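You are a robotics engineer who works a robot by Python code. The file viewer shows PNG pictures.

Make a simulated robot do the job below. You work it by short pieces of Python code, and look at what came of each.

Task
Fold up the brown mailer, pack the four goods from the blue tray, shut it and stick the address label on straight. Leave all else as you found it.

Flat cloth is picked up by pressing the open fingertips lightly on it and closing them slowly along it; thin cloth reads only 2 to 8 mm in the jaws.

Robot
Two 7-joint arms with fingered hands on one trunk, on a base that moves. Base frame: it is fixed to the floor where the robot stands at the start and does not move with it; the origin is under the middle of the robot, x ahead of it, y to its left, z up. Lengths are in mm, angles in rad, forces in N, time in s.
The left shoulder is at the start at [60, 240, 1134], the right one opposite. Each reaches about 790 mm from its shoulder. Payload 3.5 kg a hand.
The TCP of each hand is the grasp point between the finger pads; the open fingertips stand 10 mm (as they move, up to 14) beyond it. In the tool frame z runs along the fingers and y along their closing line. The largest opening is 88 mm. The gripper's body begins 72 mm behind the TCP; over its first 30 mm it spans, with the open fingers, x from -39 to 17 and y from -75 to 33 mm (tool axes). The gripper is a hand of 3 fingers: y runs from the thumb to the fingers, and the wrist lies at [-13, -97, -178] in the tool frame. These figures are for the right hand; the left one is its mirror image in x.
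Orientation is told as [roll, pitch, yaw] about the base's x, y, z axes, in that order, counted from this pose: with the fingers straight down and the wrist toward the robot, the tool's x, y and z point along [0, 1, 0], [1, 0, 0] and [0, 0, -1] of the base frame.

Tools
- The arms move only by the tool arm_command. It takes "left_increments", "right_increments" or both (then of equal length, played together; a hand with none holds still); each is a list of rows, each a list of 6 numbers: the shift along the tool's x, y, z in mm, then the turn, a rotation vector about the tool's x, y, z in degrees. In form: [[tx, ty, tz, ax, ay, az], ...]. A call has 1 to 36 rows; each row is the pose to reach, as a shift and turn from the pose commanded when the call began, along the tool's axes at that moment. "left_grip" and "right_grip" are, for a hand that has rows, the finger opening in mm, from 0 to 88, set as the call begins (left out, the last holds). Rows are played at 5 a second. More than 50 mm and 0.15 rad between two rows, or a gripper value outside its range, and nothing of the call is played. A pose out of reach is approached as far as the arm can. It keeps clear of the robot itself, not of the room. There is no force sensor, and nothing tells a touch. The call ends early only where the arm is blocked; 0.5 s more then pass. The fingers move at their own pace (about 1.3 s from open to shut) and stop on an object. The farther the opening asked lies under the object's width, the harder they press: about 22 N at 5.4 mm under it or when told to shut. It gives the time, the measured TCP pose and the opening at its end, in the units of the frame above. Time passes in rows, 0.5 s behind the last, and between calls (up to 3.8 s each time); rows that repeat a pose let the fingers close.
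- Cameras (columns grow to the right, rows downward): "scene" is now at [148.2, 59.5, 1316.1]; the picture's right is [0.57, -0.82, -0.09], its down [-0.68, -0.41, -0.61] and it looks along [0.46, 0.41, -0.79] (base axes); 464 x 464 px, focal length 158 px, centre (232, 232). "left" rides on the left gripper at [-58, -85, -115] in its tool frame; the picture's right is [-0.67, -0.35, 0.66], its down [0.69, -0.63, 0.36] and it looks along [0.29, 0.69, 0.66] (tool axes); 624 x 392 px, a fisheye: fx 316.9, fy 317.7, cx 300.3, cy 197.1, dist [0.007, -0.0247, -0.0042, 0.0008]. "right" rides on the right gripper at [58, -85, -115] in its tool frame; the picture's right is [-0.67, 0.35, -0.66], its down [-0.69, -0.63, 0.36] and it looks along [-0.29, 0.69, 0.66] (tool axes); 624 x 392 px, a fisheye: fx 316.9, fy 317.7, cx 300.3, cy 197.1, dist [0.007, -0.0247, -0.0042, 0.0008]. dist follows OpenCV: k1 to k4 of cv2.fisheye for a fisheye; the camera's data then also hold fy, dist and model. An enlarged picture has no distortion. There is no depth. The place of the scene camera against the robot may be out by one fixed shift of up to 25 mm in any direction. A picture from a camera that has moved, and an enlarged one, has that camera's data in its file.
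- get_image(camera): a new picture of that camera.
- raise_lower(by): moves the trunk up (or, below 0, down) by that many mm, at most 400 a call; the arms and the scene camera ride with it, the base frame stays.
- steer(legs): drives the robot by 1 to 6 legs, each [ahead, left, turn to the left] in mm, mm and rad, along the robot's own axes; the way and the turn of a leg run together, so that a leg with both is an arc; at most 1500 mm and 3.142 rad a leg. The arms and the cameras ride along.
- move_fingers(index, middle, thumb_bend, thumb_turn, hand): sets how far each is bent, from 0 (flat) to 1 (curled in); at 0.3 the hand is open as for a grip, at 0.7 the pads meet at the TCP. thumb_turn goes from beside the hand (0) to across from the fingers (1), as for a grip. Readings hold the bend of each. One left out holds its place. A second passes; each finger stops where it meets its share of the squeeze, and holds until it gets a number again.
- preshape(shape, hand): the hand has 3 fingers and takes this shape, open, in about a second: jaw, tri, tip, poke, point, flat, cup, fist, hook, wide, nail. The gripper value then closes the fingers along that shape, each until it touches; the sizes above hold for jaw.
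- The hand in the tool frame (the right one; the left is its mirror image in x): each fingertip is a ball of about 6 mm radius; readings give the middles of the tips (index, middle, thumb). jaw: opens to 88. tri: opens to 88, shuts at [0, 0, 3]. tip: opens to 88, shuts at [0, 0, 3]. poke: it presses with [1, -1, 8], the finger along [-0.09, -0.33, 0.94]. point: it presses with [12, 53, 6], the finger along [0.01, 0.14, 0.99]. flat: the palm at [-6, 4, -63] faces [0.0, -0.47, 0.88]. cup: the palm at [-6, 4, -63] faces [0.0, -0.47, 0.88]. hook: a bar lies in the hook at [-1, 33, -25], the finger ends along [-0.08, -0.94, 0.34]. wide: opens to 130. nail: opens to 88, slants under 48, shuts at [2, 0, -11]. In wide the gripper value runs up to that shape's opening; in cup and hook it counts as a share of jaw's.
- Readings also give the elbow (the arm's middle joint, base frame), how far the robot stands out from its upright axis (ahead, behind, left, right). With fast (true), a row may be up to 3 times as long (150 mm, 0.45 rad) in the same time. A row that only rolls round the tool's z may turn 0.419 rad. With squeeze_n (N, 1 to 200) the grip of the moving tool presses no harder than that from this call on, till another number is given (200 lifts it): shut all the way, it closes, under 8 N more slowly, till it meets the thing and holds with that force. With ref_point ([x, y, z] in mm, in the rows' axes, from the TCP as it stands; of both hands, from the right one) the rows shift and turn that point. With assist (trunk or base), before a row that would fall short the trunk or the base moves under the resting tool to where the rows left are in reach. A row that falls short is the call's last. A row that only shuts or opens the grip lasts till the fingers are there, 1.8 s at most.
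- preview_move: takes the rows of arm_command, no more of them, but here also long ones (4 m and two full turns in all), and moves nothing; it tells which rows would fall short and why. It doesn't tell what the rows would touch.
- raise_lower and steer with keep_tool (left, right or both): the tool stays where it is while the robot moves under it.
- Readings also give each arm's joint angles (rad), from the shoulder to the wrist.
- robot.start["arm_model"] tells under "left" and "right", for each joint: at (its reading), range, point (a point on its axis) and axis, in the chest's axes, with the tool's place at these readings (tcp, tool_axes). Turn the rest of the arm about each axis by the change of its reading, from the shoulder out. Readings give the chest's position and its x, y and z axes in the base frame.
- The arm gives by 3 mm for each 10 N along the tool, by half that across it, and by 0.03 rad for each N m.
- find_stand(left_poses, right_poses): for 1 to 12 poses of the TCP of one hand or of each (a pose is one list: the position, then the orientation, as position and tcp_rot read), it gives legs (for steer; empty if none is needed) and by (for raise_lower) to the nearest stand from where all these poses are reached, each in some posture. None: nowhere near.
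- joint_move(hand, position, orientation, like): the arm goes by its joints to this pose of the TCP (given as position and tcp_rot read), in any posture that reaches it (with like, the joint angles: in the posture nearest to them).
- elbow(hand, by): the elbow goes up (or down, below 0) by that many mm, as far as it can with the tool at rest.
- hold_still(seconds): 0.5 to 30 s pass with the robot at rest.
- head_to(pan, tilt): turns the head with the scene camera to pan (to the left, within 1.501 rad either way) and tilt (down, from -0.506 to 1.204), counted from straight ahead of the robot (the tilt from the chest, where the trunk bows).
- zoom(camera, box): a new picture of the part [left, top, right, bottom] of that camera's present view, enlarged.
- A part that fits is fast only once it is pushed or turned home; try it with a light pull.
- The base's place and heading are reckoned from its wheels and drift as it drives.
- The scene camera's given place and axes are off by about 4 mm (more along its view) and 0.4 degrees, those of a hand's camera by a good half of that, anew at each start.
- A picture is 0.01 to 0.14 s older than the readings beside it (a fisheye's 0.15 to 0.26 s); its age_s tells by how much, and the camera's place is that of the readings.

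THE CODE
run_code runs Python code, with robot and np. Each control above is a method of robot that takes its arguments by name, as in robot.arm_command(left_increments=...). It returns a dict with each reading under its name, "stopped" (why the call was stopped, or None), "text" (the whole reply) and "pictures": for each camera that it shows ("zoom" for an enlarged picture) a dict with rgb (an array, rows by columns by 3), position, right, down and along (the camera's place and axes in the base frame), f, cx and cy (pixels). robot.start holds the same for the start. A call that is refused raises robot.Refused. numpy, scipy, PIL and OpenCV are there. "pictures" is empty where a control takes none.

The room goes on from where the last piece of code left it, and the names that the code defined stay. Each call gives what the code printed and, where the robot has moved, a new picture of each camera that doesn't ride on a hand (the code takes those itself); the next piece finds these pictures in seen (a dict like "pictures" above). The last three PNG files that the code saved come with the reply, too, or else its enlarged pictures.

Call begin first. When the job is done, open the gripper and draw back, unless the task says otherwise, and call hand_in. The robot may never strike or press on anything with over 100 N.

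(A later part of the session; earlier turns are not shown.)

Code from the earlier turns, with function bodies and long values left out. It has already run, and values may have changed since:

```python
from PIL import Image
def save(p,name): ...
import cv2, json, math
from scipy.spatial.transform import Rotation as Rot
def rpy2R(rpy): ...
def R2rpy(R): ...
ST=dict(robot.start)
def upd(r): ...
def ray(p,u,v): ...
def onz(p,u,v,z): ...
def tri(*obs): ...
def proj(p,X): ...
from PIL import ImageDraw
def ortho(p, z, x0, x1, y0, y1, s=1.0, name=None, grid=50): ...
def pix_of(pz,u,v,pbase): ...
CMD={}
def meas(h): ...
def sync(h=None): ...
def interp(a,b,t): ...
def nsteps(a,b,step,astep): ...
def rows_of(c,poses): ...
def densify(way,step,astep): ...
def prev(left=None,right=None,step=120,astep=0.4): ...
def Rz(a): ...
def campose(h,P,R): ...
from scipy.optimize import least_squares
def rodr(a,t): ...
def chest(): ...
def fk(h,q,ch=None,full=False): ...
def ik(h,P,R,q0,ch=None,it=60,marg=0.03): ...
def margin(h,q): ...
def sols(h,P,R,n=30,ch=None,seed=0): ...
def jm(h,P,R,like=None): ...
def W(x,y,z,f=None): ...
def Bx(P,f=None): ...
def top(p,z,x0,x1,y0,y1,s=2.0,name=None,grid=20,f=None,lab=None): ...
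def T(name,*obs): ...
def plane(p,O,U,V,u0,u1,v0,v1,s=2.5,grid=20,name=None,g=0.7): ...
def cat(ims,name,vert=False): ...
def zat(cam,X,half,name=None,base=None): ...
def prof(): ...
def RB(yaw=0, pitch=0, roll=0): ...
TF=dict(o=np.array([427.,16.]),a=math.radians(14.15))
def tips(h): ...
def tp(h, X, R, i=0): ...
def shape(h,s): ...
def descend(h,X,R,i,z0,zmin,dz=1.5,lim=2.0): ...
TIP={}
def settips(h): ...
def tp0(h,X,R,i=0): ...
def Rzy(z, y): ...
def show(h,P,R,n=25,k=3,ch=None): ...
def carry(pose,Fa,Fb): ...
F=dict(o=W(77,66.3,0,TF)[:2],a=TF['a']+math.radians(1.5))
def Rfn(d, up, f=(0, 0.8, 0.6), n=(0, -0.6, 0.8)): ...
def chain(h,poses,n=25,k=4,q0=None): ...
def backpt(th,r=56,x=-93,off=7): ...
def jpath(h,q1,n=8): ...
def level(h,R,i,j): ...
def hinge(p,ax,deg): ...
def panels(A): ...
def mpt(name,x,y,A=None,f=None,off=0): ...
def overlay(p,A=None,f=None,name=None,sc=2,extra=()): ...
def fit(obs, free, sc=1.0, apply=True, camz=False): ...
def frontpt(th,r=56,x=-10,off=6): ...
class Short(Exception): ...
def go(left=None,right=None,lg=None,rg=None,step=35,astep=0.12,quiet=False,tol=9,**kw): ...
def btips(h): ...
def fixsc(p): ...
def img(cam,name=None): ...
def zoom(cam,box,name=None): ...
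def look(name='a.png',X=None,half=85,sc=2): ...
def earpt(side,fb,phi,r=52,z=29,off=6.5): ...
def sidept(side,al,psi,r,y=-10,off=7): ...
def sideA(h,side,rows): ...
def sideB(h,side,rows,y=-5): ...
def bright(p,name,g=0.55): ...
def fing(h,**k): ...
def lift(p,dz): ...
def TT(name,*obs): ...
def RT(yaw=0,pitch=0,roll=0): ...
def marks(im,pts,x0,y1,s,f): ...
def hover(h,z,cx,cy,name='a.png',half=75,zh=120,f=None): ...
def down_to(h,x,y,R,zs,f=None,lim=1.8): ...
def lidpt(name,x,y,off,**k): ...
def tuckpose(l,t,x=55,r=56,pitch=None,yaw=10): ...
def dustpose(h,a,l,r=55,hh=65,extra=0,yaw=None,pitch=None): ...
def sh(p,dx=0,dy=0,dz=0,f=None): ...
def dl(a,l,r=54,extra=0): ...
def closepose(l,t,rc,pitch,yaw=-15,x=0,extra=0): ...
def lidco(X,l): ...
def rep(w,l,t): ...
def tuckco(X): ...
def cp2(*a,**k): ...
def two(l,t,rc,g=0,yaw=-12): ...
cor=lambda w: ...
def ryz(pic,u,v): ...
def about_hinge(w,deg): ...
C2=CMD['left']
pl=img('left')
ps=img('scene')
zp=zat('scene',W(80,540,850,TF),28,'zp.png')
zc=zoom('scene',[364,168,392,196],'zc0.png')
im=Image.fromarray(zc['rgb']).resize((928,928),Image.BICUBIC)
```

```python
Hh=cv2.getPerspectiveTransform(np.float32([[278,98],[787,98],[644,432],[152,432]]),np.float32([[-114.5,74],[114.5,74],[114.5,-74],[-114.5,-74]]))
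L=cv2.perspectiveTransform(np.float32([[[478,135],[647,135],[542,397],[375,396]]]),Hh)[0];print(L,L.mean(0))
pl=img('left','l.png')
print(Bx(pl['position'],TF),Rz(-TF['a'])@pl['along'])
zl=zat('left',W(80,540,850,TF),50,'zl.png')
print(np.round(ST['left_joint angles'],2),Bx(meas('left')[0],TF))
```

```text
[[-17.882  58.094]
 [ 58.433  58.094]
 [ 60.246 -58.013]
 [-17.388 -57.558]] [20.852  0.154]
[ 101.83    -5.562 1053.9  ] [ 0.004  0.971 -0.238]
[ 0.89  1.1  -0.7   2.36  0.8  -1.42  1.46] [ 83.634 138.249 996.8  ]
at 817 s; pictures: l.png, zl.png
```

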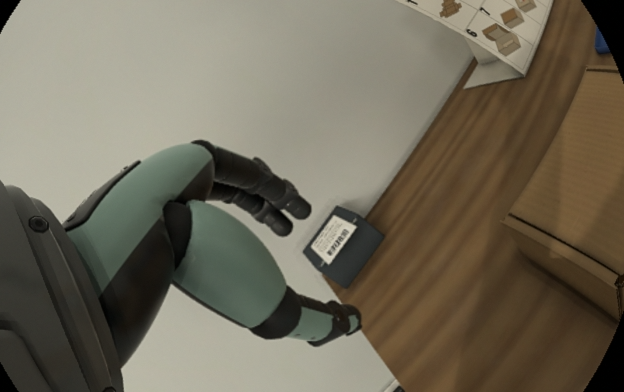

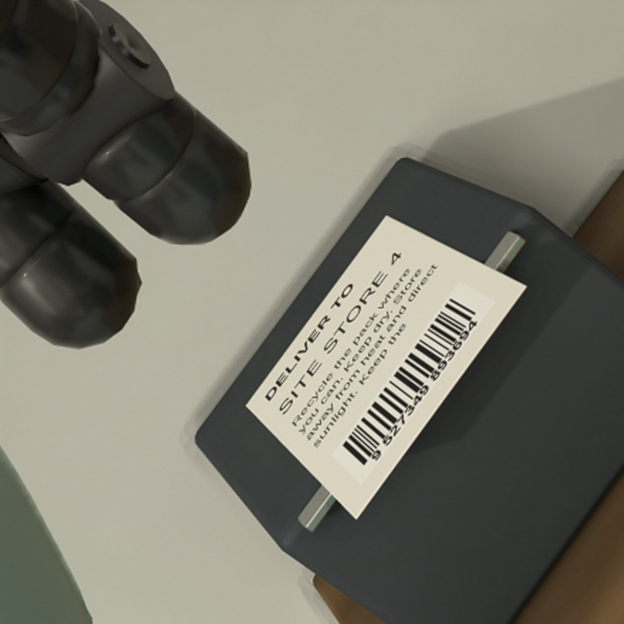

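```python
cs=[((193,224),(246,405)),((318,220),(387,215)),((311,335),(527,286)),((178,338),(357,519))]
LC=[]
for a,b in cs:
    x,e=tri((zp,*a),(zl,*b));LC.append(x);print(Bx(x,TF).round(1),e)
LC=np.array(LC);print([round(np.linalg.norm(LC[i]-LC[(i+1)%4]),1) for i in range(4)])
for a,b in [((162,309),(304,524)),((334,304),(518,237)),((167,204),(195,440)),((350,200),(403,157))]:
    x,e=tri((zp,*a),(zl,*b));print(Bx(x,TF).round(1),e)
for uv in [(174,409),(360,405)]: print(Bx(onz(zp,*uv,761),TF).round(1))
print(ST['text'] if 'text' in ST else '')
print({k:ST[k] for k in ST if not k.startswith(('left','right')) and k not in('pictures','text')})
```

```text
[ 40.7 586.4 828.3] [2.0, 2.0]
[118.7 595.8 825.5] [2.0, 2.0]
[123.2 478.2 825.2] [1.4, 1.4]
[ 44.4 476.9 824.2] [1.6, 1.6]
[np.float64(78.7), np.float64(117.7), np.float64(78.8), np.float64(109.7)]
[ 30.4 508.1 821.8] [1.5, 1.5]
[134.2 515.8 819.6] [0.9, 0.9]
[ 18.  618.3 823. ] [2.9, 2.9]
[138.3 617.4 825.8] [1.7, 1.7]
[ 28.7 492.5 761. ]
[146.8 496.1 761. ]
clock: 816.4
left_position: [474.3, 170.5, 996.8]
left_tcp_rot: [0.052, -0.497, 1.48]
left_grip_width: 54.4
left_shape: jaw
left_bend: [0.46, 0.46, 0.45, 0.99]
left_fingertips: [[-5.1, 33.3, 3.3], [8.7, 33.4, 2.1], [0.2, -34.4, 2.2]]
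left_joint angles: [0.89, 1.098, -0.695, 2.36, 0.798, -1.419, 1.464]
left_elbow: [221.6, -156.8, 1048.5]
right_position: [926.2, 165.3, 966.6]
right_tcp_rot: [0.001, -0.002, -3.08]
right_grip_width: 80.7
right_shape: jaw
right_bend: [0.34, 0.34, 0.33, 0.98]
right_fingertips: [[5.1, 42.7, 3.9], [-9.5, 45.6, 3.0], [0.1, -46.5, 1.9]]
right_joint angles: [1.84, 1.791, -1.874, 2.086, -1.054, 0.995, 1.749]
right_elbow: [1202.8, -22.5, 1236.5]
left joints allow a turn about the tool's z of: [5.061, -1.571]
right joints allow a turn about the tool's z of: [0.698, -4.189]
trunk travel left (down, up): [-214.0, 240.0]
robot x, y, heading: [738.3, -290.5, 1.812]
stands out: [554.0, 248.0, 538.0, 591.0]
chest position: [734.3, -268.6, 1135.5]
chest axes: [[-0.238, 0.9587, -0.1559], [-0.9706, -0.2409, 0.0005], [-0.0371, 0.1514, 0.9878]]
head pan, tilt: [0.002, 0.85]
{'stopped': None, 'clock': 816.4, 'trunk travel left (down, up)': [-214.0, 240.0], 'robot x, y, heading': [738.3, -290.5, 1.812], 'stands out': [554.0, 248.0, 538.0, 591.0], 'chest position': [734.3, -268.6, 1135.5], 'chest axes': [[-0.238, 0.9587, -0.1559], [-0.9706, -0.2409, 0.0005], [-0.0371, 0.1514, 0.9878]], 'head pan, tilt': [0.002, 0.85], 'arm_model': {'left': {'at': [0.24836, 2.56284, -0.79552, 2.29232, 0.71977, 0.04817, 1.51285], 'range': [[-1.15192, 2.96706], [-0.40143, 2.56563], [-2.56563, 2.56563], [0.03491, 2.51327], [-2.86234, 2.86234], [-2.86234, 2.86234], [-3.00197, 3.00197]], 'point': [[37.1, 171.4, 1.1], [41.9, 238.6, 1.8], [27.6, 288.5, 75.8], [17.6, 420.4, 242.4], [95.2, 446.6, 192.5], [234.4, 455.0, 57.0], [273.9, 455.1, 18.8]], 'axis': [[0.0009, -0.9549, -0.2968], [0.9688, -0.0727, 0.237], [0.1589, -0.5516, -0.8189], [-0.5587, 0.6336, -0.5352], [-0.7161, -0.043, 0.6967], [-0.9608, -0.05, -0.2727], [-0.7181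, -0.0013, 0.696]], 'slides': [False, False, False, False, False, False, False], 'tcp': [357.6, 442.6, -103.7], 'tool_axes': [[-0.0002, 1.0, 0.0016], [0.988, 0.0, 0.1546], [0.1546, 0.0016, -0.988]]}, 'right': {'at': [2.19964, 0.68539, -1.51163, 2.09649, -2.29127, 1.73329, -1.75493], 'range': [[-1.15192, 2.96706], [-0.40143, 2.56563], [-2.56563, 2.56563], [0.03491, 2.51327], [-2.86234, 2.86234], [-2.86234, 2.86234], [-3.00197, 3.00197]], 'point': [[37.1, -174.6, 0.6], [53.2, -232.7, 30.8], [120.8, -250.6, 88.0], [286.2, -264.7, 221.1], [295.6, -170.4, 206.5], [267.8, 11.0, 142.2], [307.3, 11.1, 103.9]], 'axis': [[-0.0005, -0.9557, 0.2942], [0.5901, -0.2378, -0.7715], [0.748, -0.1987, 0.6333], [-0.607, 0.1811, 0.7738], [-0.1432, 0.9328, -0.3307], [-0.2335, 0.1604, -0.9591], [0.718, 0.0016, -0.696]], 'slides': [False, False, False, False, False, False, False], 'tcp': [391.0, 24.0, -18.5], 'tool_axes': [[-0.0003, 1.0, 0.002], [0.988, 0.0, 0.1545], [0.1545, 0.0021, -0.988]]}}}
at 817 s; pictures: none, as the robot has not moved
```

```python
for z in (500,600,700,760,850,950):
    print(z,Bx(onz(ps,232,322,z),TF).round())
Rg=RT(0,60)
G=(W(82,488,825,TF),Rg)
r=robot.find_stand(left_poses=[[*map(float,G[0]),*map(float,R2rpy(Rg))]]);print(r['text'])
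pr=img('right','r.png')
print(Bx(pr['position'],TF))
```

```text
500 [ 227. -168.  500.]
600 [ 228. -173.  600.]
700 [ 228. -177.  700.]
760 [ 228. -180.  760.]
850 [ 228. -184.  850.]
950 [ 228. -189.  950.]
legs: [[75.0, 0.0, 0.0]]
by: -200.0
[ 594.237  -49.469 1081.2  ]
at 817 s; pictures: scene, r.png
```

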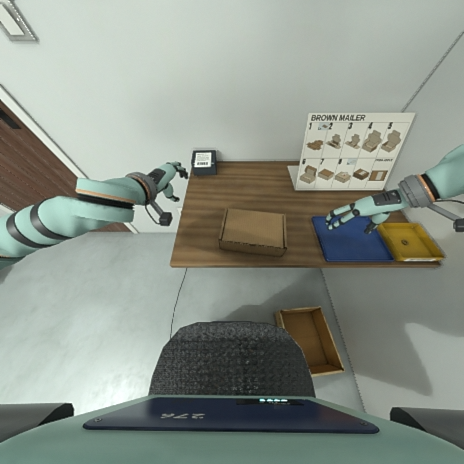

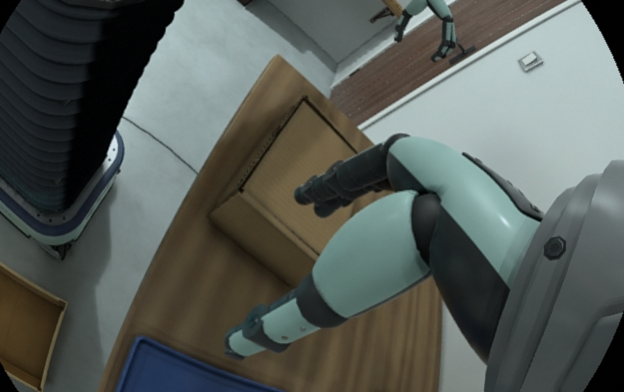

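```python
go(right=sh(CMD['right'],0,-30,50),step=25)
r=upd(robot.steer(legs=[[110,0,0]]));print(r['stopped'],ST['robot x, y, heading'])
r=upd(robot.raise_lower(by=-100));print(r['stopped'],ST['chest position'],ST['chest axes'])
upd(robot.hold_still(seconds=0.5))
sync('left');sync('right')
print(Bx(CMD['left'][0],TF),Bx(CMD['right'][0],TF))
ps=img('scene')
print(Bx(ps['position'],TF))
zp=zat('scene',W(80,540,825,TF),30,'zp.png')
zl=zat('left',W(80,530,815,TF),70,'zl.png')
```

```text
right box [ 223.8  -98.4 1016.5] err [-0.2 -0.4  0. ] 0.002 grip 80.7 qmarg 0.32 t 818.0
None [707.9, -181.2, 1.811]
None [693.7, -117.8, 1025.3] [[-0.23, 0.9249, -0.3027], [-0.9705, -0.241, 0.0011], [-0.072, 0.294, 0.9531]]
[ 82.695 251.516 897.   ] [515.571 104.019 915.5  ]
[ 227.777  -24.704 1170.8  ]
at 822 s; pictures: scene, zp.png, zl.png
```

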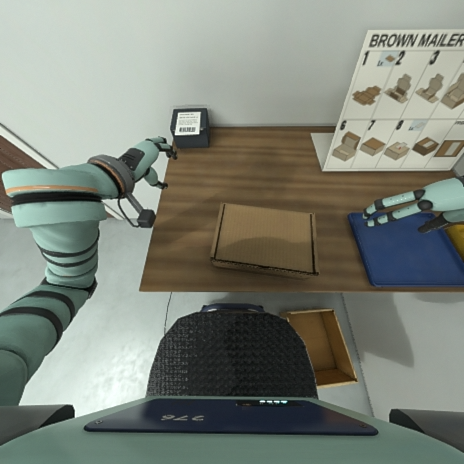

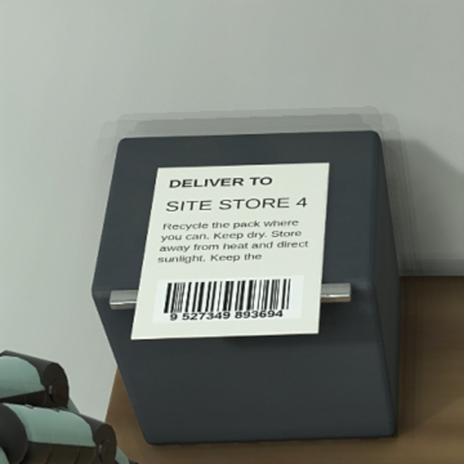

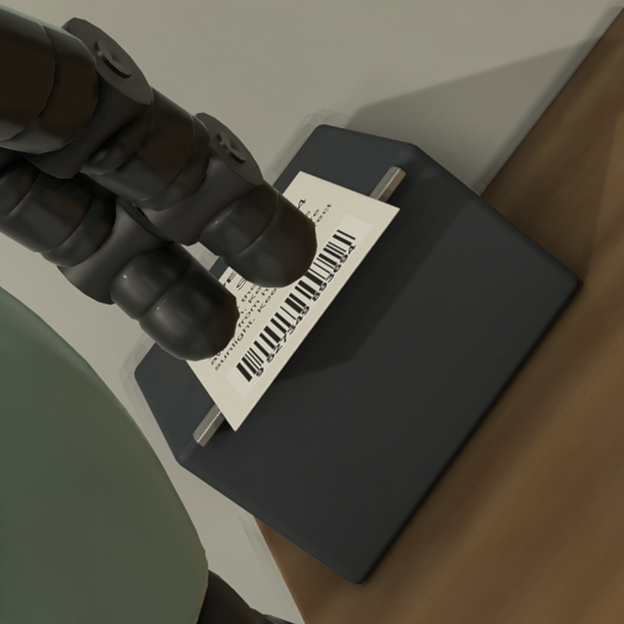

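```python
for nm,a,b in [('TR',(329,163),(300,171)),('BR',(319,333),(399,208)),('BL',(131,339),(234,431)),('barL',(110,298),(197,440)),('barR',(350,291),(401,172)),('footL',(147,443),(361,582)),('footR',(397,434),(581,284)),('topL',(93,290),(178,460)),('topR',(377,280),(415,147))]:
    x,e=tri((zp,*a),(zl,*b));print(nm,Bx(x,TF).round(1),e)
def RTup(yaw,down,f=TF):
    # thumb on top; fingers point ahead, tipped down by 'down' degrees
    z=np.array([-math.sin(math.radians(yaw))*math.cos(math.radians(down)),math.cos(math.radians(yaw))*math.cos(math.radians(down)),-math.sin(math.radians(down))])
    z=Rz(f['a'])@z;y=np.array([0,0,-1.]);y=y-z*(y@z);y/=np.linalg.norm(y)
    return np.stack([np.cross(y,z),y,z],1)
for yaw in (0,-20,-40):
  for dn in (0,12):
    R=RTup(yaw,dn);print('thumb up',yaw,dn)
    chain('left',[(W(82,400,860,TF),R),(W(82,440,825,TF),R),(W(82,485,825,TF),R),(W(82,470,880,TF),R),(W(82,380,900,TF),R)],k=2)
print('thumb down');R=RT(0,60)
chain('left',[(W(82,400,860,TF),R),(W(82,440,825,TF),R),(W(82,485,825,TF),R),(W(82,470,880,TF),R),(W(82,380,900,TF),R)],k=2);
```

```text
TR [116.1 587.8 830.4] [1.7, 1.7]
BR [121.2 471.7 830.1] [1.4, 1.4]
BL [ 43.  467.1 830.6] [1.5, 1.5]
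barL [ 29.5 496.  828.7] [1.3, 1.3]
barR [131.7 503.9 826.2] [0.8, 0.8]
footL [ 20.9 501.5 754.4] [1.1, 1.1]
footR [140.8 514.7 749.1] [1.4, 1.4]
topL [ 19.9 504.2 826.9] [1.6, 1.6]
topR [142.  515.8 823.5] [1.2, 1.2]
thumb up 0 0
   0.48 [ 0.931  0.459 -0.409  1.927  0.696 -1.863 -1.826] [ 0.97   0.444 -0.358  2.032  0.831 -2.082 -1.746] [-389.  -99.  808.]
   0.45 [ 1.475  0.979 -1.224  1.952  0.937 -1.549 -1.218] [ 1.544  1.035 -1.197  2.059  1.072 -1.655 -1.169] [-474.  -53.  985.]
thumb up 0 12
   0.56 [ 1.156  0.682 -0.607  1.855  1.157 -1.984 -1.546] [ 1.195  0.691 -0.55   1.949  1.322 -2.185 -1.423] [-431.  -62.  882.]
   0.36 [ 0.962  0.014 -0.003  1.843  2.232  2.199 -0.558] [ 1.023  0.11  -0.066  1.937  2.129  2.485 -0.662] [-268.  -94.  789.]
thumb up -20 0
   0.44 [ 1.052  0.934 -0.682  1.961  0.956 -1.302 -1.996] [ 1.108  1.002 -0.662  2.069  1.072 -1.414 -1.904] [-494. -106.  899.]
   0.44 [ 1.115  0.994 -0.78   1.964  0.949 -1.243 -1.936] [ 1.178  1.067 -0.765  2.073  1.063 -1.344 -1.853] [-502. -103.  920.]
thumb up -20 12
   0.54 [ 1.043  0.731 -0.449  1.875  1.241 -1.748 -2.078] [ 1.089  0.763 -0.409  1.969  1.377 -1.906 -1.953] [-452.  -88.  868.]
   0.53 [ 1.187  0.935 -0.715  1.883  1.276 -1.516 -1.987] [ 1.241  0.991 -0.686  1.979  1.396 -1.627 -1.893] [-486.  -83.  926.]
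thumb up -40 0
   0.54 [ 1.04   1.055 -0.667  1.851 -2.327  0.953 -0.01 ] [ 1.096  1.15  -0.666  1.962 -2.299  1.005  0.069] [-518. -123.  922.]
   0.53 [ 1.37   1.241 -1.161  1.864 -2.215  0.624  0.32 ] [ 1.523  1.345 -1.265  1.979 -2.181  0.632  0.412] [-530. -111. 1003.]
thumb up -40 12
   0.61 [ 1.233  1.084 -0.803  1.795 -2.251  1.178 -0.073] [ 1.289  1.16  -0.788  1.895 -2.214  1.243 -0.027] [-512.  -98.  960.]
   0.61 [ 1.439  1.191 -1.115  1.803 -2.094  0.957  0.071] [ 1.518  1.271 -1.119  1.904 -2.055  1.012  0.108] [-518.  -94. 1010.]
thumb down
   0.45 [ 0.591  0.149 -0.178  1.92  -0.422 -0.701  0.852] [ 0.614  0.181 -0.193  2.063 -0.275 -0.881  0.811] [-318. -191.  734.]
   0.45 [ 0.596  0.177 -0.198  1.921 -0.432 -0.721  0.9  ] [ 0.619  0.205 -0.208  2.063 -0.28  -0.896  0.848] [-326. -189.  735.]
at 822 s; pictures: none, as the robot has not moved
```

```python
go(left=(W(60,300,990,TF),CMD['left'][1]),step=30)
print(np.round(ST['left_joint angles'],2))
Rl=RTup(3.5,0)
S=(W(84,350,960,TF),Rl)
oo=chain('left',[S,(W(84,400,860,TF),Rl),(W(82,485,828,TF),Rl)],q0=[1.475,0.979,-1.224,1.952,0.937,-1.549,-1.218])
jm('left',S[0],S[1],like=oo[0][1][0])
go(left=[(W(86,400,870,TF),Rl),(W(85,435,832,TF),Rl)],lg=26,step=20)
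upd(robot.hold_still(seconds=0.5));settips('left');print(TIP['left'])
pl=img('left','l.png')
zp=zat('scene',W(80,490,825,TF),40,'zp.png')
print([Bx(t,TF).round(1) for t in tips('left')])
```

```text
left box [-265.4  156.6  986.1] err [-0.4  1.9 -3.9] 0.006 grip 54.6 qmarg 0.2 t 823.8
[ 1.03  0.66 -0.03  2.31  1.31 -2.09  1.16]
   0.35 [ 1.648  1.052 -1.115  2.162  1.336 -1.923 -1.01 ] [ 1.47   0.787 -1.2    1.511  0.835 -1.332 -1.417] [-477.  -52. 1039.]
left at [424.2 376.3 960.5] q [1.674, 1.058, -1.122, 2.171, 1.358, -1.932, -1.0] elbow [227.9, 86.2, 1044.6] t 826.0
left box [-253.6  291.7  829.8] err [ 1.9 -0.  -2.2] 0.003 grip 24.6 qmarg 0.74 t 828.4
[[ -4.8  18.5   3.6]
 [  9.4  18.6   4.5]
 [  0.2 -19.6   3.1]]
[array([ 81.9, 438.1, 811.4]), array([ 96. , 439.9, 811.3]), array([ 86.9, 438. , 849.5])]
at 829 s; pictures: scene, l.png, zp.png
```

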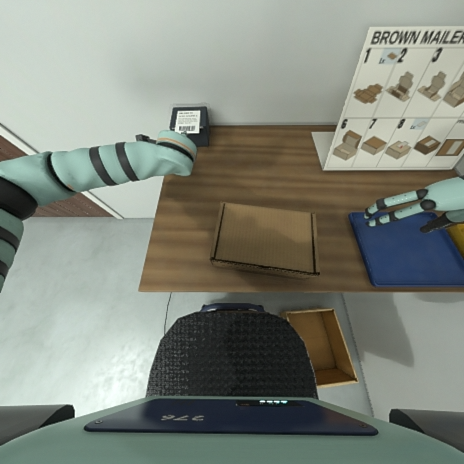

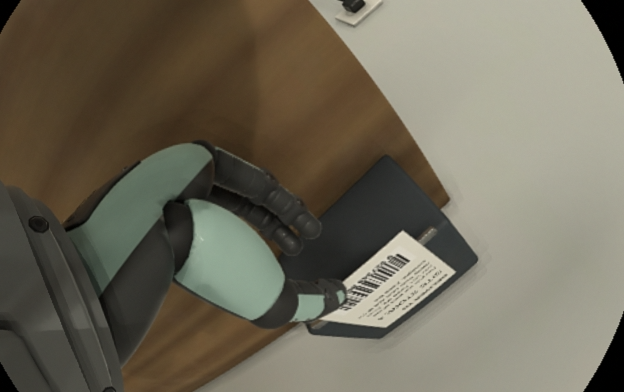

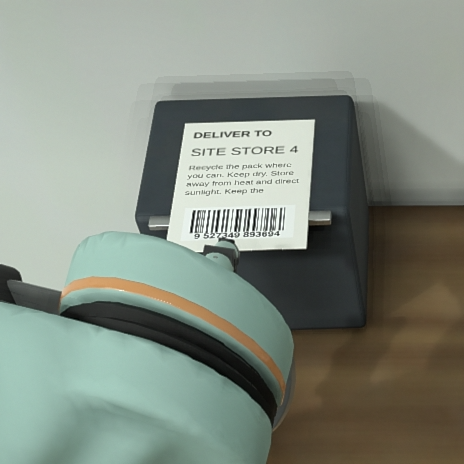

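```python
za=zoom('left',[310,190,480,360],'za.png')
go(left=(W(85,440,900,TF),Rl),step=20)
upd(robot.hold_still(seconds=0.5))
zb=zat('left',W(82,520,828,TF),85,'zb.png')
```

```text
left box [-255.6  297.   898.4] err [ 0.5  0.3 -1.6] 0.002 grip 24.6 qmarg 0.72 t 830.1
at 831 s; pictures: scene, za.png, zb.png
```

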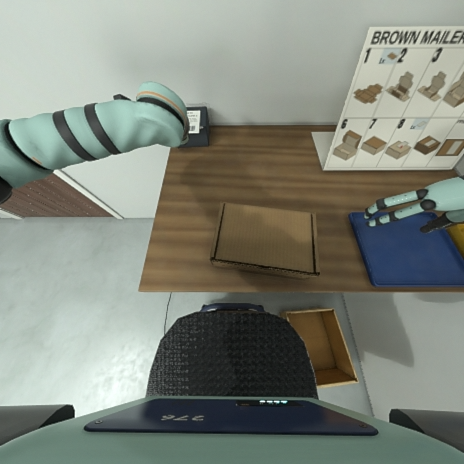

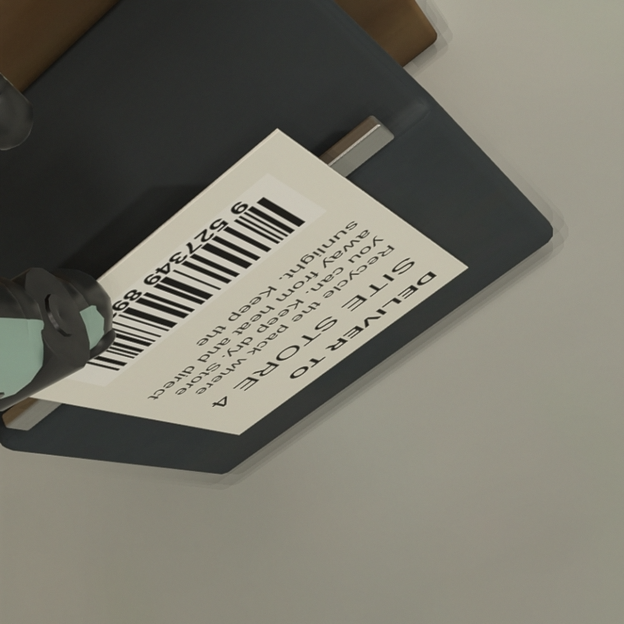

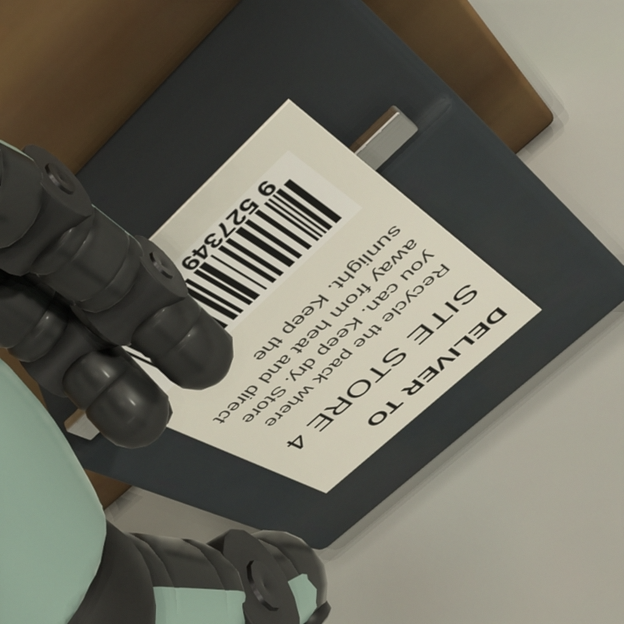

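```python
K={}
for nm,a,b in [('BL',(277,128),(289,99)),('TL',(468,267),(542,309)),('TR',(240,434),(327,493)),('bar front top',(381,123),(401,110)),('bar back',(394,136),(418,128))]:
    x,e=tri((za,*a),(zb,*b));K[nm]=x;print(nm,Bx(x,TF).round(1),e)
u=K['TR']-K['TL'];v=K['TL']-K['BL'];print(np.linalg.norm(u),np.linalg.norm(v),math.degrees(math.atan2(u[1],u[0])-TF['a']),math.degrees(math.atan2(v[1],v[0])-TF['a'])-90)
zz=K['BL'][2]
print([Bx(onz(za,*uv,zz),TF).round(1) for uv in [(277,128),(100,277)]],[Bx(onz(zb,*uv,zz),TF).round(1) for uv in [(289,99),(150,237)]])
```

```text
BL [ 47.6 462.3 835.1] [0.0, 0.0]
TL [ 42.5 577.3 835.8] [0.2, 0.2]
TR [119.3 581.2 835.7] [0.0, 0.0]
bar front top [ 34.2 486.1 834.6] [0.1, 0.1]
bar back [ 34.1 493.3 834.8] [0.1, 0.1]
76.9215409506145 115.05041341057549 2.933540489665822 2.5345034018813095
[array([ 47.6, 462.3, 835.1]), array([ 90. , 464.3, 835.1])] [array([ 47.5, 462.3, 835.1]), array([ 85.6, 463.7, 835.1])]
at 831 s; pictures: none, as the robot has not moved
```

```python
la=2.7
LF=dict(o=(K['BL']+Rz(TF['a']+math.radians(la))@np.array([38.45,0,0]))[:2],a=TF['a']+math.radians(la))   # label frame: middle of the front edge
Rl=RTup(0,0,LF)
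go(left=[(W(0,-30,870,LF),Rl),(W(-1,-25,837,LF),Rl)],step=15)
go(left=(W(-1,10,837,LF),Rl),step=7)
upd(robot.hold_still(seconds=0.5))
print(Bx(meas('left')[0],LF).round(1),[Bx(t,LF).round(1) for t in tips('left')])
za=zoom('left',[250,150,450,350],'za.png')
pr=img('right');print(proj(pr,W(0,0,835,LF)))
```

```text
left box [-256.3  293.6  836.7] err [-1.5 -2.4 -0.3] 0.008 grip 24.6 qmarg 0.74 t 832.7
left box [-260.7  329.5  838.2] err [-0.3 -1.   1.2] 0.005 grip 24.6 qmarg 0.91 t 834.2
[ -0.4  10.2 837.8] [array([ -5.2,  13.7, 819.3]), array([  9. ,  14.7, 819.2]), array([ -0.2,  13.3, 857.4])]
[[440.075 167.258]]
at 835 s; pictures: scene, za.png
```

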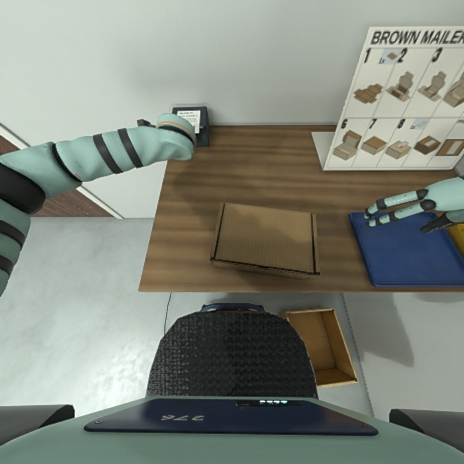

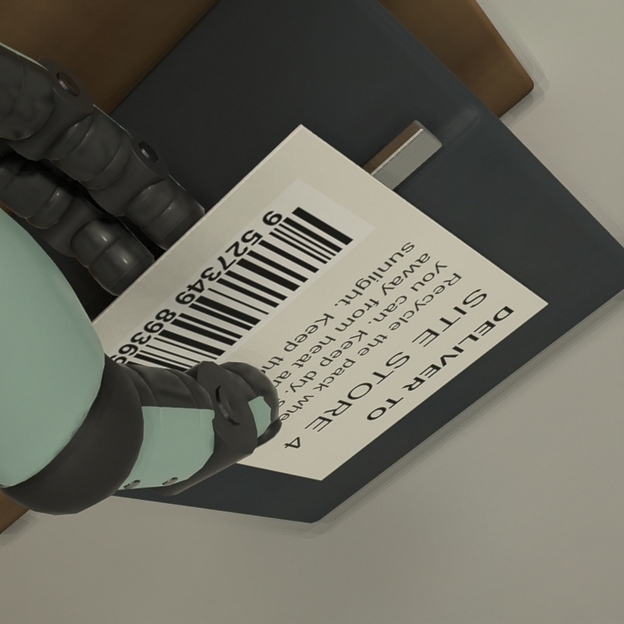

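```python
go(left=(W(-1,10,835,LF),Rl),step=3)
print(Bx(meas('left')[0],LF).round(1))
go(left=[CMD['left']]*8,lg=0,squeeze_n=15)
upd(robot.hold_still(seconds=0.8))
print(Bx(meas('left')[0],LF).round(1),[Bx(t,LF).round(1) for t in tips('left')],ST['left_grip_width'])
za=zoom('left',[250,150,450,350],'za.png')
```

```text
left box [-258.8  330.4  835.5] err [ 1.6 -0.1  0.5] 0.006 grip 24.6 qmarg 0.92 t 835.1
[  0.6   9.7 835.5]
left box [-259.   330.4  835.9] err [ 1.3 -0.   0.9] 0.004 grip 0.0 qmarg 0.92 t 837.7
[  0.3   9.7 835.9] [array([ -5.9,  12.6, 834.4]), array([  9. ,  12.9, 834.4]), array([  0.2,  10.7, 842.1])] 0.0
at 839 s; pictures: scene, za.png
```

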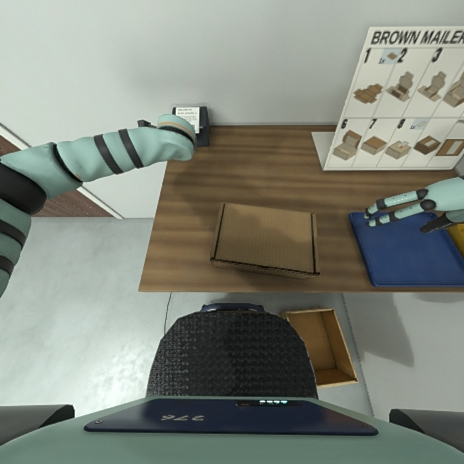

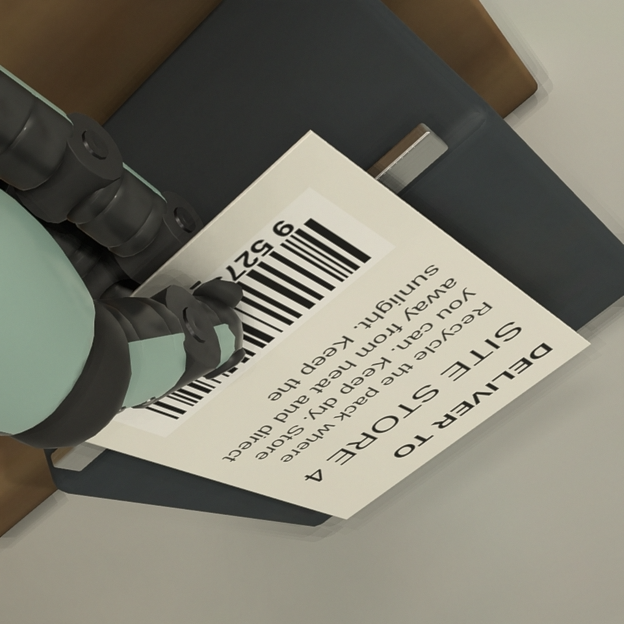

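```python
go(left=[(W(-1,9,842,LF),Rl),(W(-1,4,860,LF),Rl)],step=4)
upd(robot.hold_still(seconds=0.5))
za=zoom('left',[250,150,480,380],'za.png')
go(left=[(W(-1,-60,890,LF),Rl)],step=12)
upd(robot.hold_still(seconds=0.5))
zb=zoom('left',[250,150,480,380],'zb.png')
pl=img('left','l.png')
print(ST['left_fingertips'],ST['left_grip_width'])
```

```text
left box [-259.   324.9  860.1] err [0.4 0.3 0.1] 0.002 grip 0.0 qmarg 0.87 t 840.3
left box [-248.2  261.9  890. ] err [1.  0.5 0. ] 0.005 grip 0.0 qmarg 0.56 t 842.4
[[-8.4, 1.3, 2.5], [8.7, 1.5, 3.1], [-2.6, -5.5, 2.1]] 0.0
at 843 s; pictures: scene, za.png, zb.png, l.png
```

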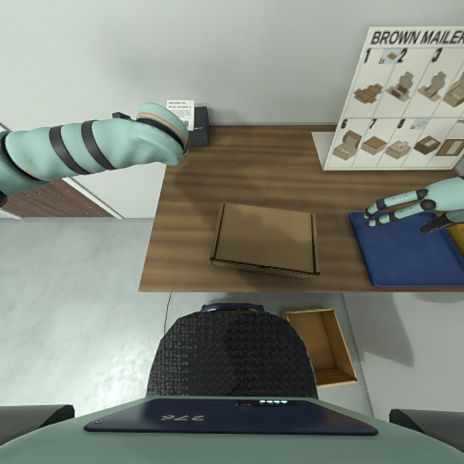

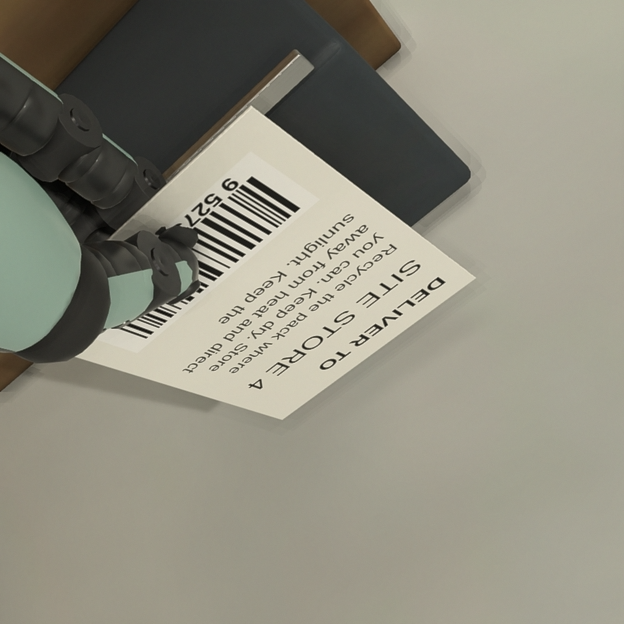

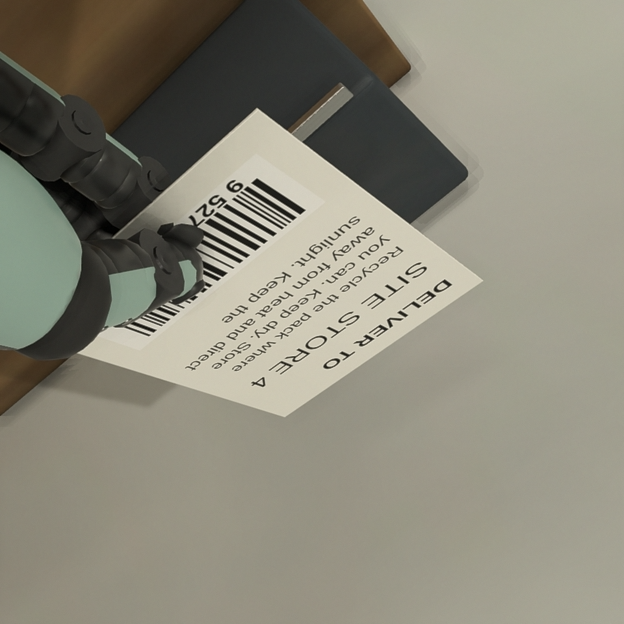

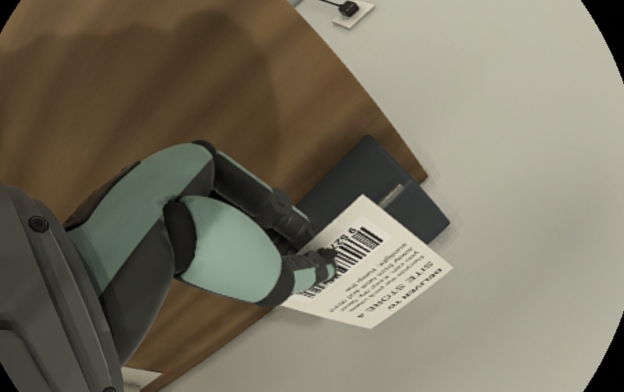

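```python
go(left=[CMD['left']]*2,squeeze_n=5)
print(ST['left_fingertips'],ST['left_grip_width'],ST['left_bend'])
za=zoom('left',[250,150,480,380],'za.png')
upd(robot.hold_still(seconds=1.5))
zb=zoom('left',[250,150,480,380],'zb.png')
print(ST['left_fingertips'],ST['left_grip_width'],ST['left_bend'])
```

```text
left box [-248.1  262.1  889.6] err [ 1.   0.7 -0.4] 0.004 grip 0.0 qmarg 0.56 t 843.8
[[-4.6, 2.0, 2.7], [9.3, 1.2, 2.6], [-1.6, -7.2, 2.2]] 0.0 [0.71, 0.71, 0.7, 1.0]
[[-4.6, 2.0, 2.7], [10.3, 4.1, 3.9], [-0.8, -6.8, 3.2]] 0.0 [0.7, 0.71, 0.7, 1.0]
at 845 s; pictures: scene, za.png, zb.png
```

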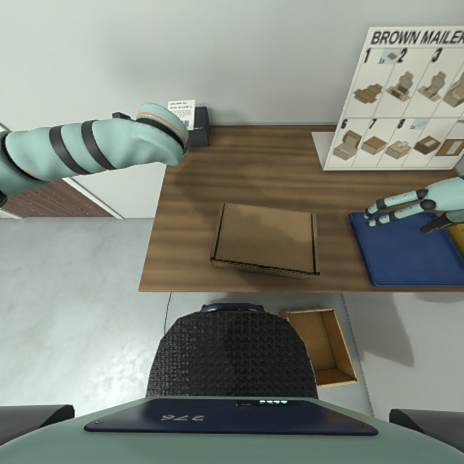

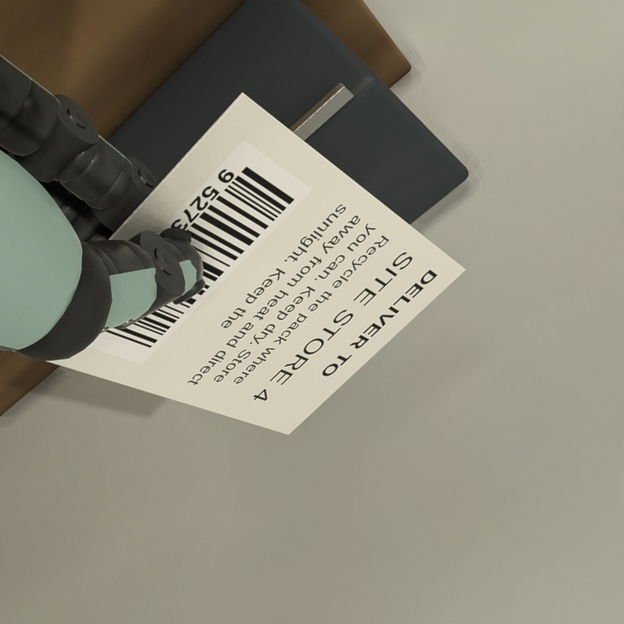

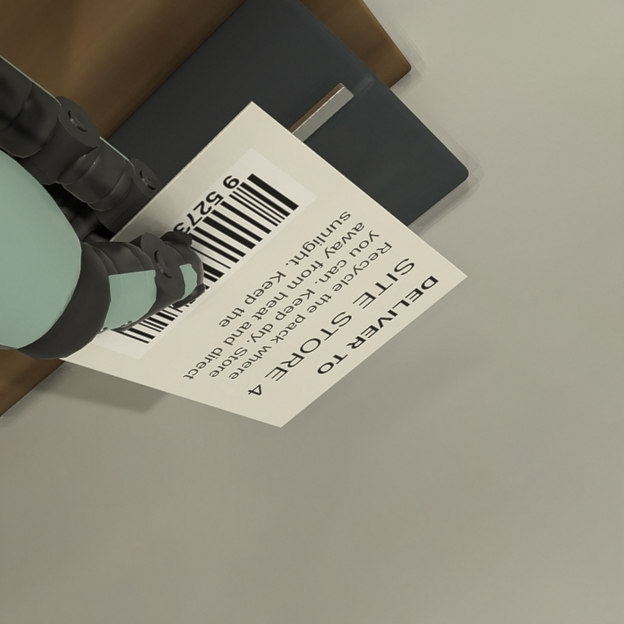

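```python
from scipy.ndimage import map_coordinates, gaussian_filter
LW,LL=76.9,115.0
LCOR=np.array([[-LW/2,-LL/2,0],[LW/2,-LL/2,0],[LW/2,LL/2,0],[-LW/2,LL/2,0]])  # BL,BR,TR,TL in the label's axes
def pnp(pic,uvs,idx,P0,R0):
    def res(v):
        R=R0@Rot.from_rotvec(v[3:]/100).as_matrix();return (proj(pic,P0+v[:3]+LCOR[idx]@R.T)-np.array(uvs)).ravel()
    s=least_squares(res,np.zeros(6));return P0+s.x[:3],R0@Rot.from_rotvec(s.x[3:]/100).as_matrix()
def edgefit(pics,P,R,rng=(14,7,3),flat=False,name=None,thr=8):
    if isinstance(pics,dict): pics=[pics]
    G=[gaussian_filter(p['rgb'][...,2].astype(float),0.8) for p in pics]
    for rg in rng:
        obs=[]
        for p,g in zip(pics,G):
            c=proj(p,P)[0]
            for i in range(4):
                a,b=LCOR[i],LCOR[(i+1)%4]
                for t in np.linspace(0.04,0.96,30):
                    X=a+(b-a)*t;u=proj(p,P+R@X)[0];u2=proj(p,P+R@(X+(b-a)*0.01))[0];d=(u2-u)/np.linalg.norm(u2-u);n=np.array([-d[1],d[0]])
                    if n@(u-c)<0:n=-n
                    ss=np.arange(-rg-3,rg+3.01,0.25);pts=u+ss[:,None]*n
                    if pts.min()<1 or pts[:,0].max()>g.shape[1]-2 or pts[:,1].max()>g.shape[0]-2: continue
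                    v=map_coordinates(g,[pts[:,1],pts[:,0]],order=1);gr=v[:-8]-v[8:];ok=v[:-8]>0.75*np.percentile(g,97);k=np.argmax(gr*ok)
                    if (gr*ok)[k]<thr or k in(0,len(gr)-1): continue
                    obs.append((p,X,u+ss[k+4]*n,n,i))
        def mk(v):
            if flat: return P+np.r_[v[:2],0],Rz(v[2]/100)@R
            return P+v[:3],R@Rot.from_rotvec(v[3:]/100).as_matrix()
        def res(v):
            P2,R2=mk(v);out=[]
            for p in pics:
                o=[x for x in obs if x[0] is p]
                if o: out+=list(((proj(p,P2+np.array([x[1] for x in o])@R2.T)-np.array([x[2] for x in o]))*np.array([x[3] for x in o])).sum(1))
            return np.array(out)
        s=least_squares(res,np.zeros(3 if flat else 6),loss='cauchy',f_scale=0.7);P,R=mk(s.x)
    inl=np.abs(s.fun)<1
    info=[int(sum(1 for x,k in zip(obs,inl) if k and x[4]==i)) for i in range(4)]
    if name:
        p=pics[0];im=Image.fromarray(p['rgb']);d=ImageDraw.Draw(im);uv=proj(p,P+LCOR@R.T);d.line([tuple(x) for x in list(uv)+[uv[0]]],fill=(255,0,0));im.save(name)
    return P,R,info
def lrep(P,R,f=None):
    f=f or F;Rf=Rz(-f['a'])@R;e=Rot.from_matrix(Rf).as_euler('xyz',degrees=True)
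    return 'centre',Bx(P,f).round(1).tolist(),'rise, roll, yaw',e.round(1).tolist()
Ph,Rh=meas('left')
P0=Ph+Rz(LF['a'])@np.array([0,47,10]);R0_=Rz(LF['a'])@Rot.from_euler('x',12,degrees=True).as_matrix()
for z_,uv in ((za,[(243,93),(465,270),(289,435)]),(zb,[(252,101),(467,277),(282,427)])):
    P,R=pnp(z_,uv,[0,3,2],P0,R0_);P,R,info=edgefit(z_,P,R,name='zf.png');print(lrep(P,R,LF),info,'TCP in label',(R.T@(Ph-P)).round(1))
LH=(Rh.T@(P-Ph),Rh.T@R)
def label_now(name='zf.png',box=(250,140,490,380),rng=(16,8,3)):
    global LH
    z=zoom('left',list(box));Ph,Rh=meas('left');P,R,info=edgefit(z,Ph+Rh@LH[0],Rh@LH[1],rng=rng,name=name);LH=(Rh.T@(P-Ph),Rh.T@R)
    print(lrep(P,R),info,'TCP in label',(R.T@(Ph-P)).round(1),'in hand',Rot.from_matrix(np.array([[1,0,0],[0,0,1],[0,-1,0]])@LH[1]).as_euler('xyz',degrees=True).round(1));return P,R,z
```

```text
('centre', [-0.2, -15.3, 897.0], 'rise, roll, yaw', [6.5, -5.9, -0.9]) [11, 27, 30, 30] TCP in label [  0.3 -44.7  -2.3]
('centre', [0.2, -15.0, 896.9], 'rise, roll, yaw', [5.8, -2.2, -1.1]) [11, 26, 30, 30] TCP in label [  0.6 -44.9  -2.7]
at 845 s; pictures: zf.png
```

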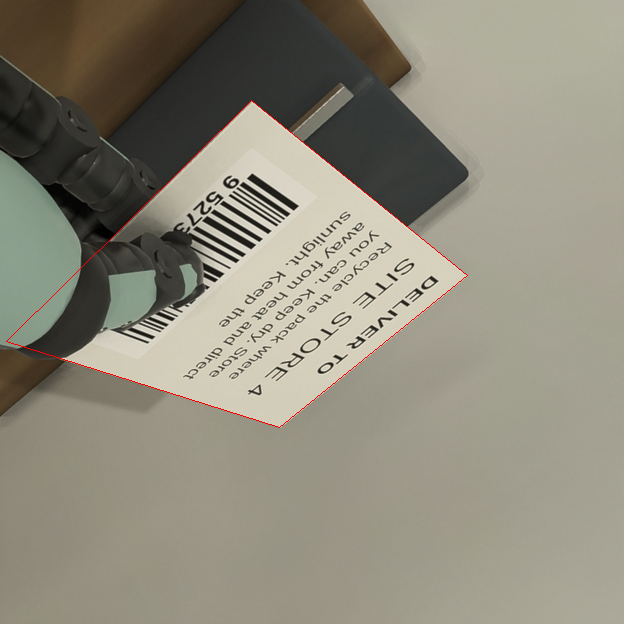

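```python
r=upd(robot.raise_lower(by=100));print(r['stopped'],ST['chest position'])
r=upd(robot.steer(legs=[[-105,0,0]]));print(r['stopped'],ST['robot x, y, heading'])
upd(robot.hold_still(seconds=0.5));sync('left');sync('right')
print(Bx(CMD['left'][0],TF),Bx(CMD['right'][0],TF))
P,R,z=label_now()
p=zat('scene',W(0,0,820),50)
top(p,834,-140,140,-100,100,3.2,'t.png',20)
```

```text
None [704.6, -160.0, 1135.3]
None [736.3, -281.8, 1.809]
[ 87.835 299.722 990.7  ] [ 516.213   -0.2   1016.2  ]
('centre', [-244.2, 202.1, 998.5], 'rise, roll, yaw', [7.4, 1.2, 10.1]) [11, 25, 30, 30] TCP in label [ -0.8 -45.6  -1.9] in hand [7.3 1.  1.1]
at 849 s; pictures: scene, zf.png, t.png
```

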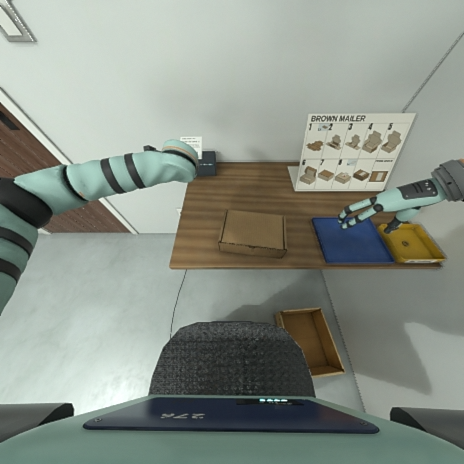

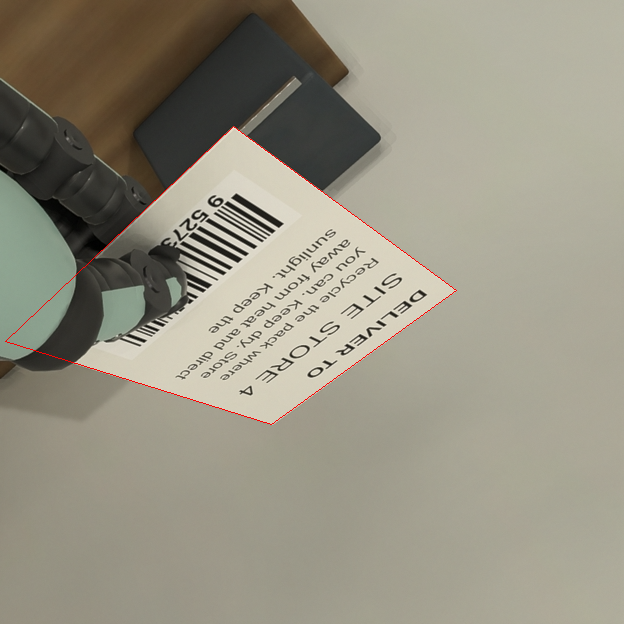

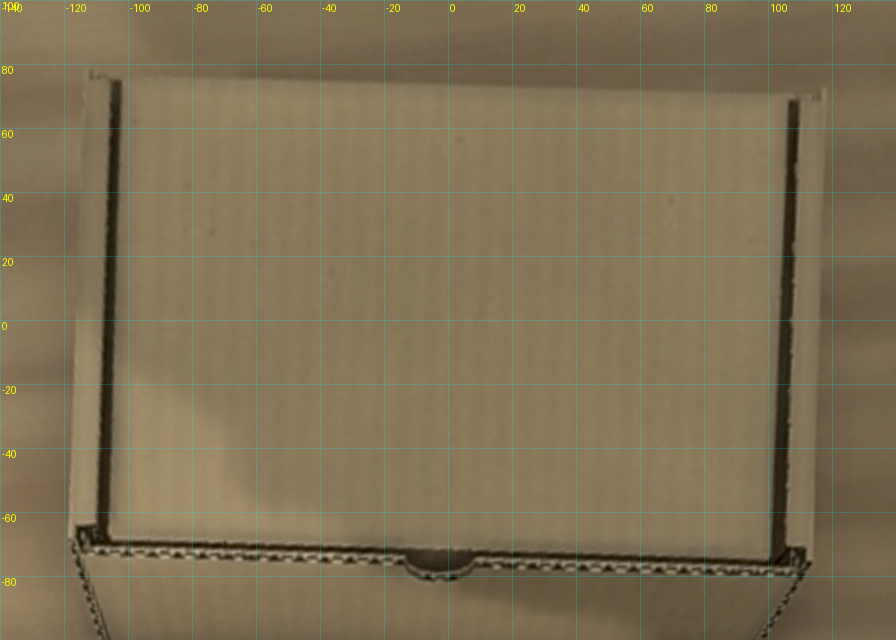

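```python
F.update(o=W(-0.2,1.0,0)[:2],a=F['a']-math.radians(1.65))
print(Bx(np.r_[F['o'],0],TF),math.degrees(F['a']-TF['a']))
def label_pose(slope,zfar,x=21,y=0,yaw=0,roll=0):
    # pose of the label with its far edge where it belongs, sloping down away from the hand
    R=Rz(F['a']+math.radians(yaw))@Rot.from_euler('x',-slope,degrees=True).as_matrix()@Rot.from_euler('y',roll,degrees=True).as_matrix()
    return W(x,y+LL/2,zfar)-R@np.array([0,LL/2,0]),R
def hand_for(P,R):
    Rh=R@LH[1].T;return (P-Rh@LH[0],Rh)
H1=hand_for(*label_pose(18,880));H2=hand_for(*label_pose(18,838))
print(Bx(H1[0]),Bx(H2[0]))
o=chain('left',[CMD['left'],sh(H1,-100,60,40),H1,H2,hand_for(*label_pose(35,790)),sh(H2,0,-40,0)],q0=ST['left_joint angles'])
PR=(W(21,50,850),RB(90,0))
o=chain('right',[CMD['right'],sh(PR,120,0,90),PR],q0=ST['right_joint angles'])
```

```text
[305.696 117.233   0.   ] -8.157699043122612
[ 20.196 -41.187 910.067] [ 20.196 -41.187 868.067]
   0.6 [ 1.377  0.832 -1.185  1.724  0.962 -1.506 -1.332] [ 1.502  0.235 -1.476  1.91   1.435 -1.933 -0.643] [-425. -196. 1100.]
   0.37 [ 0.602  1.873 -0.394  2.146 -1.107  1.198  1.854] [ 1.067  0.798 -0.875  1.517 -1.927  1.303  2.068] [ 496. -306. 1221.]
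at 849 s; pictures: none, as the robot has not moved
```

```python
go(left=[sh(H1,-100,60,40),H1],step=20,astep=0.07)
upd(robot.hold_still(seconds=0.6))
P,R,z=label_now()
pl=img('left','l.png')
top(pl,835,-140,140,-100,100,3.2,'t.png',20)
print(np.round(ST['left_joint angles'],2))
```

```text
left box [ 21.7 -41.2 909. ] err [ 1.5 -0.  -1.1] 0.006 grip 0.0 qmarg 0.67 t 853.5
('centre', [23.2, 3.2, 898.1], 'rise, roll, yaw', [-17.0, -0.7, -0.9]) [10, 25, 30, 30] TCP in label [ -0.7 -45.6  -2.4] in hand [ 8.1  0.6 -0.3]
[ 1.57  0.27 -1.37  1.84  1.53 -1.93 -0.77]
at 854 s; pictures: scene, zf.png, l.png, t.png
```

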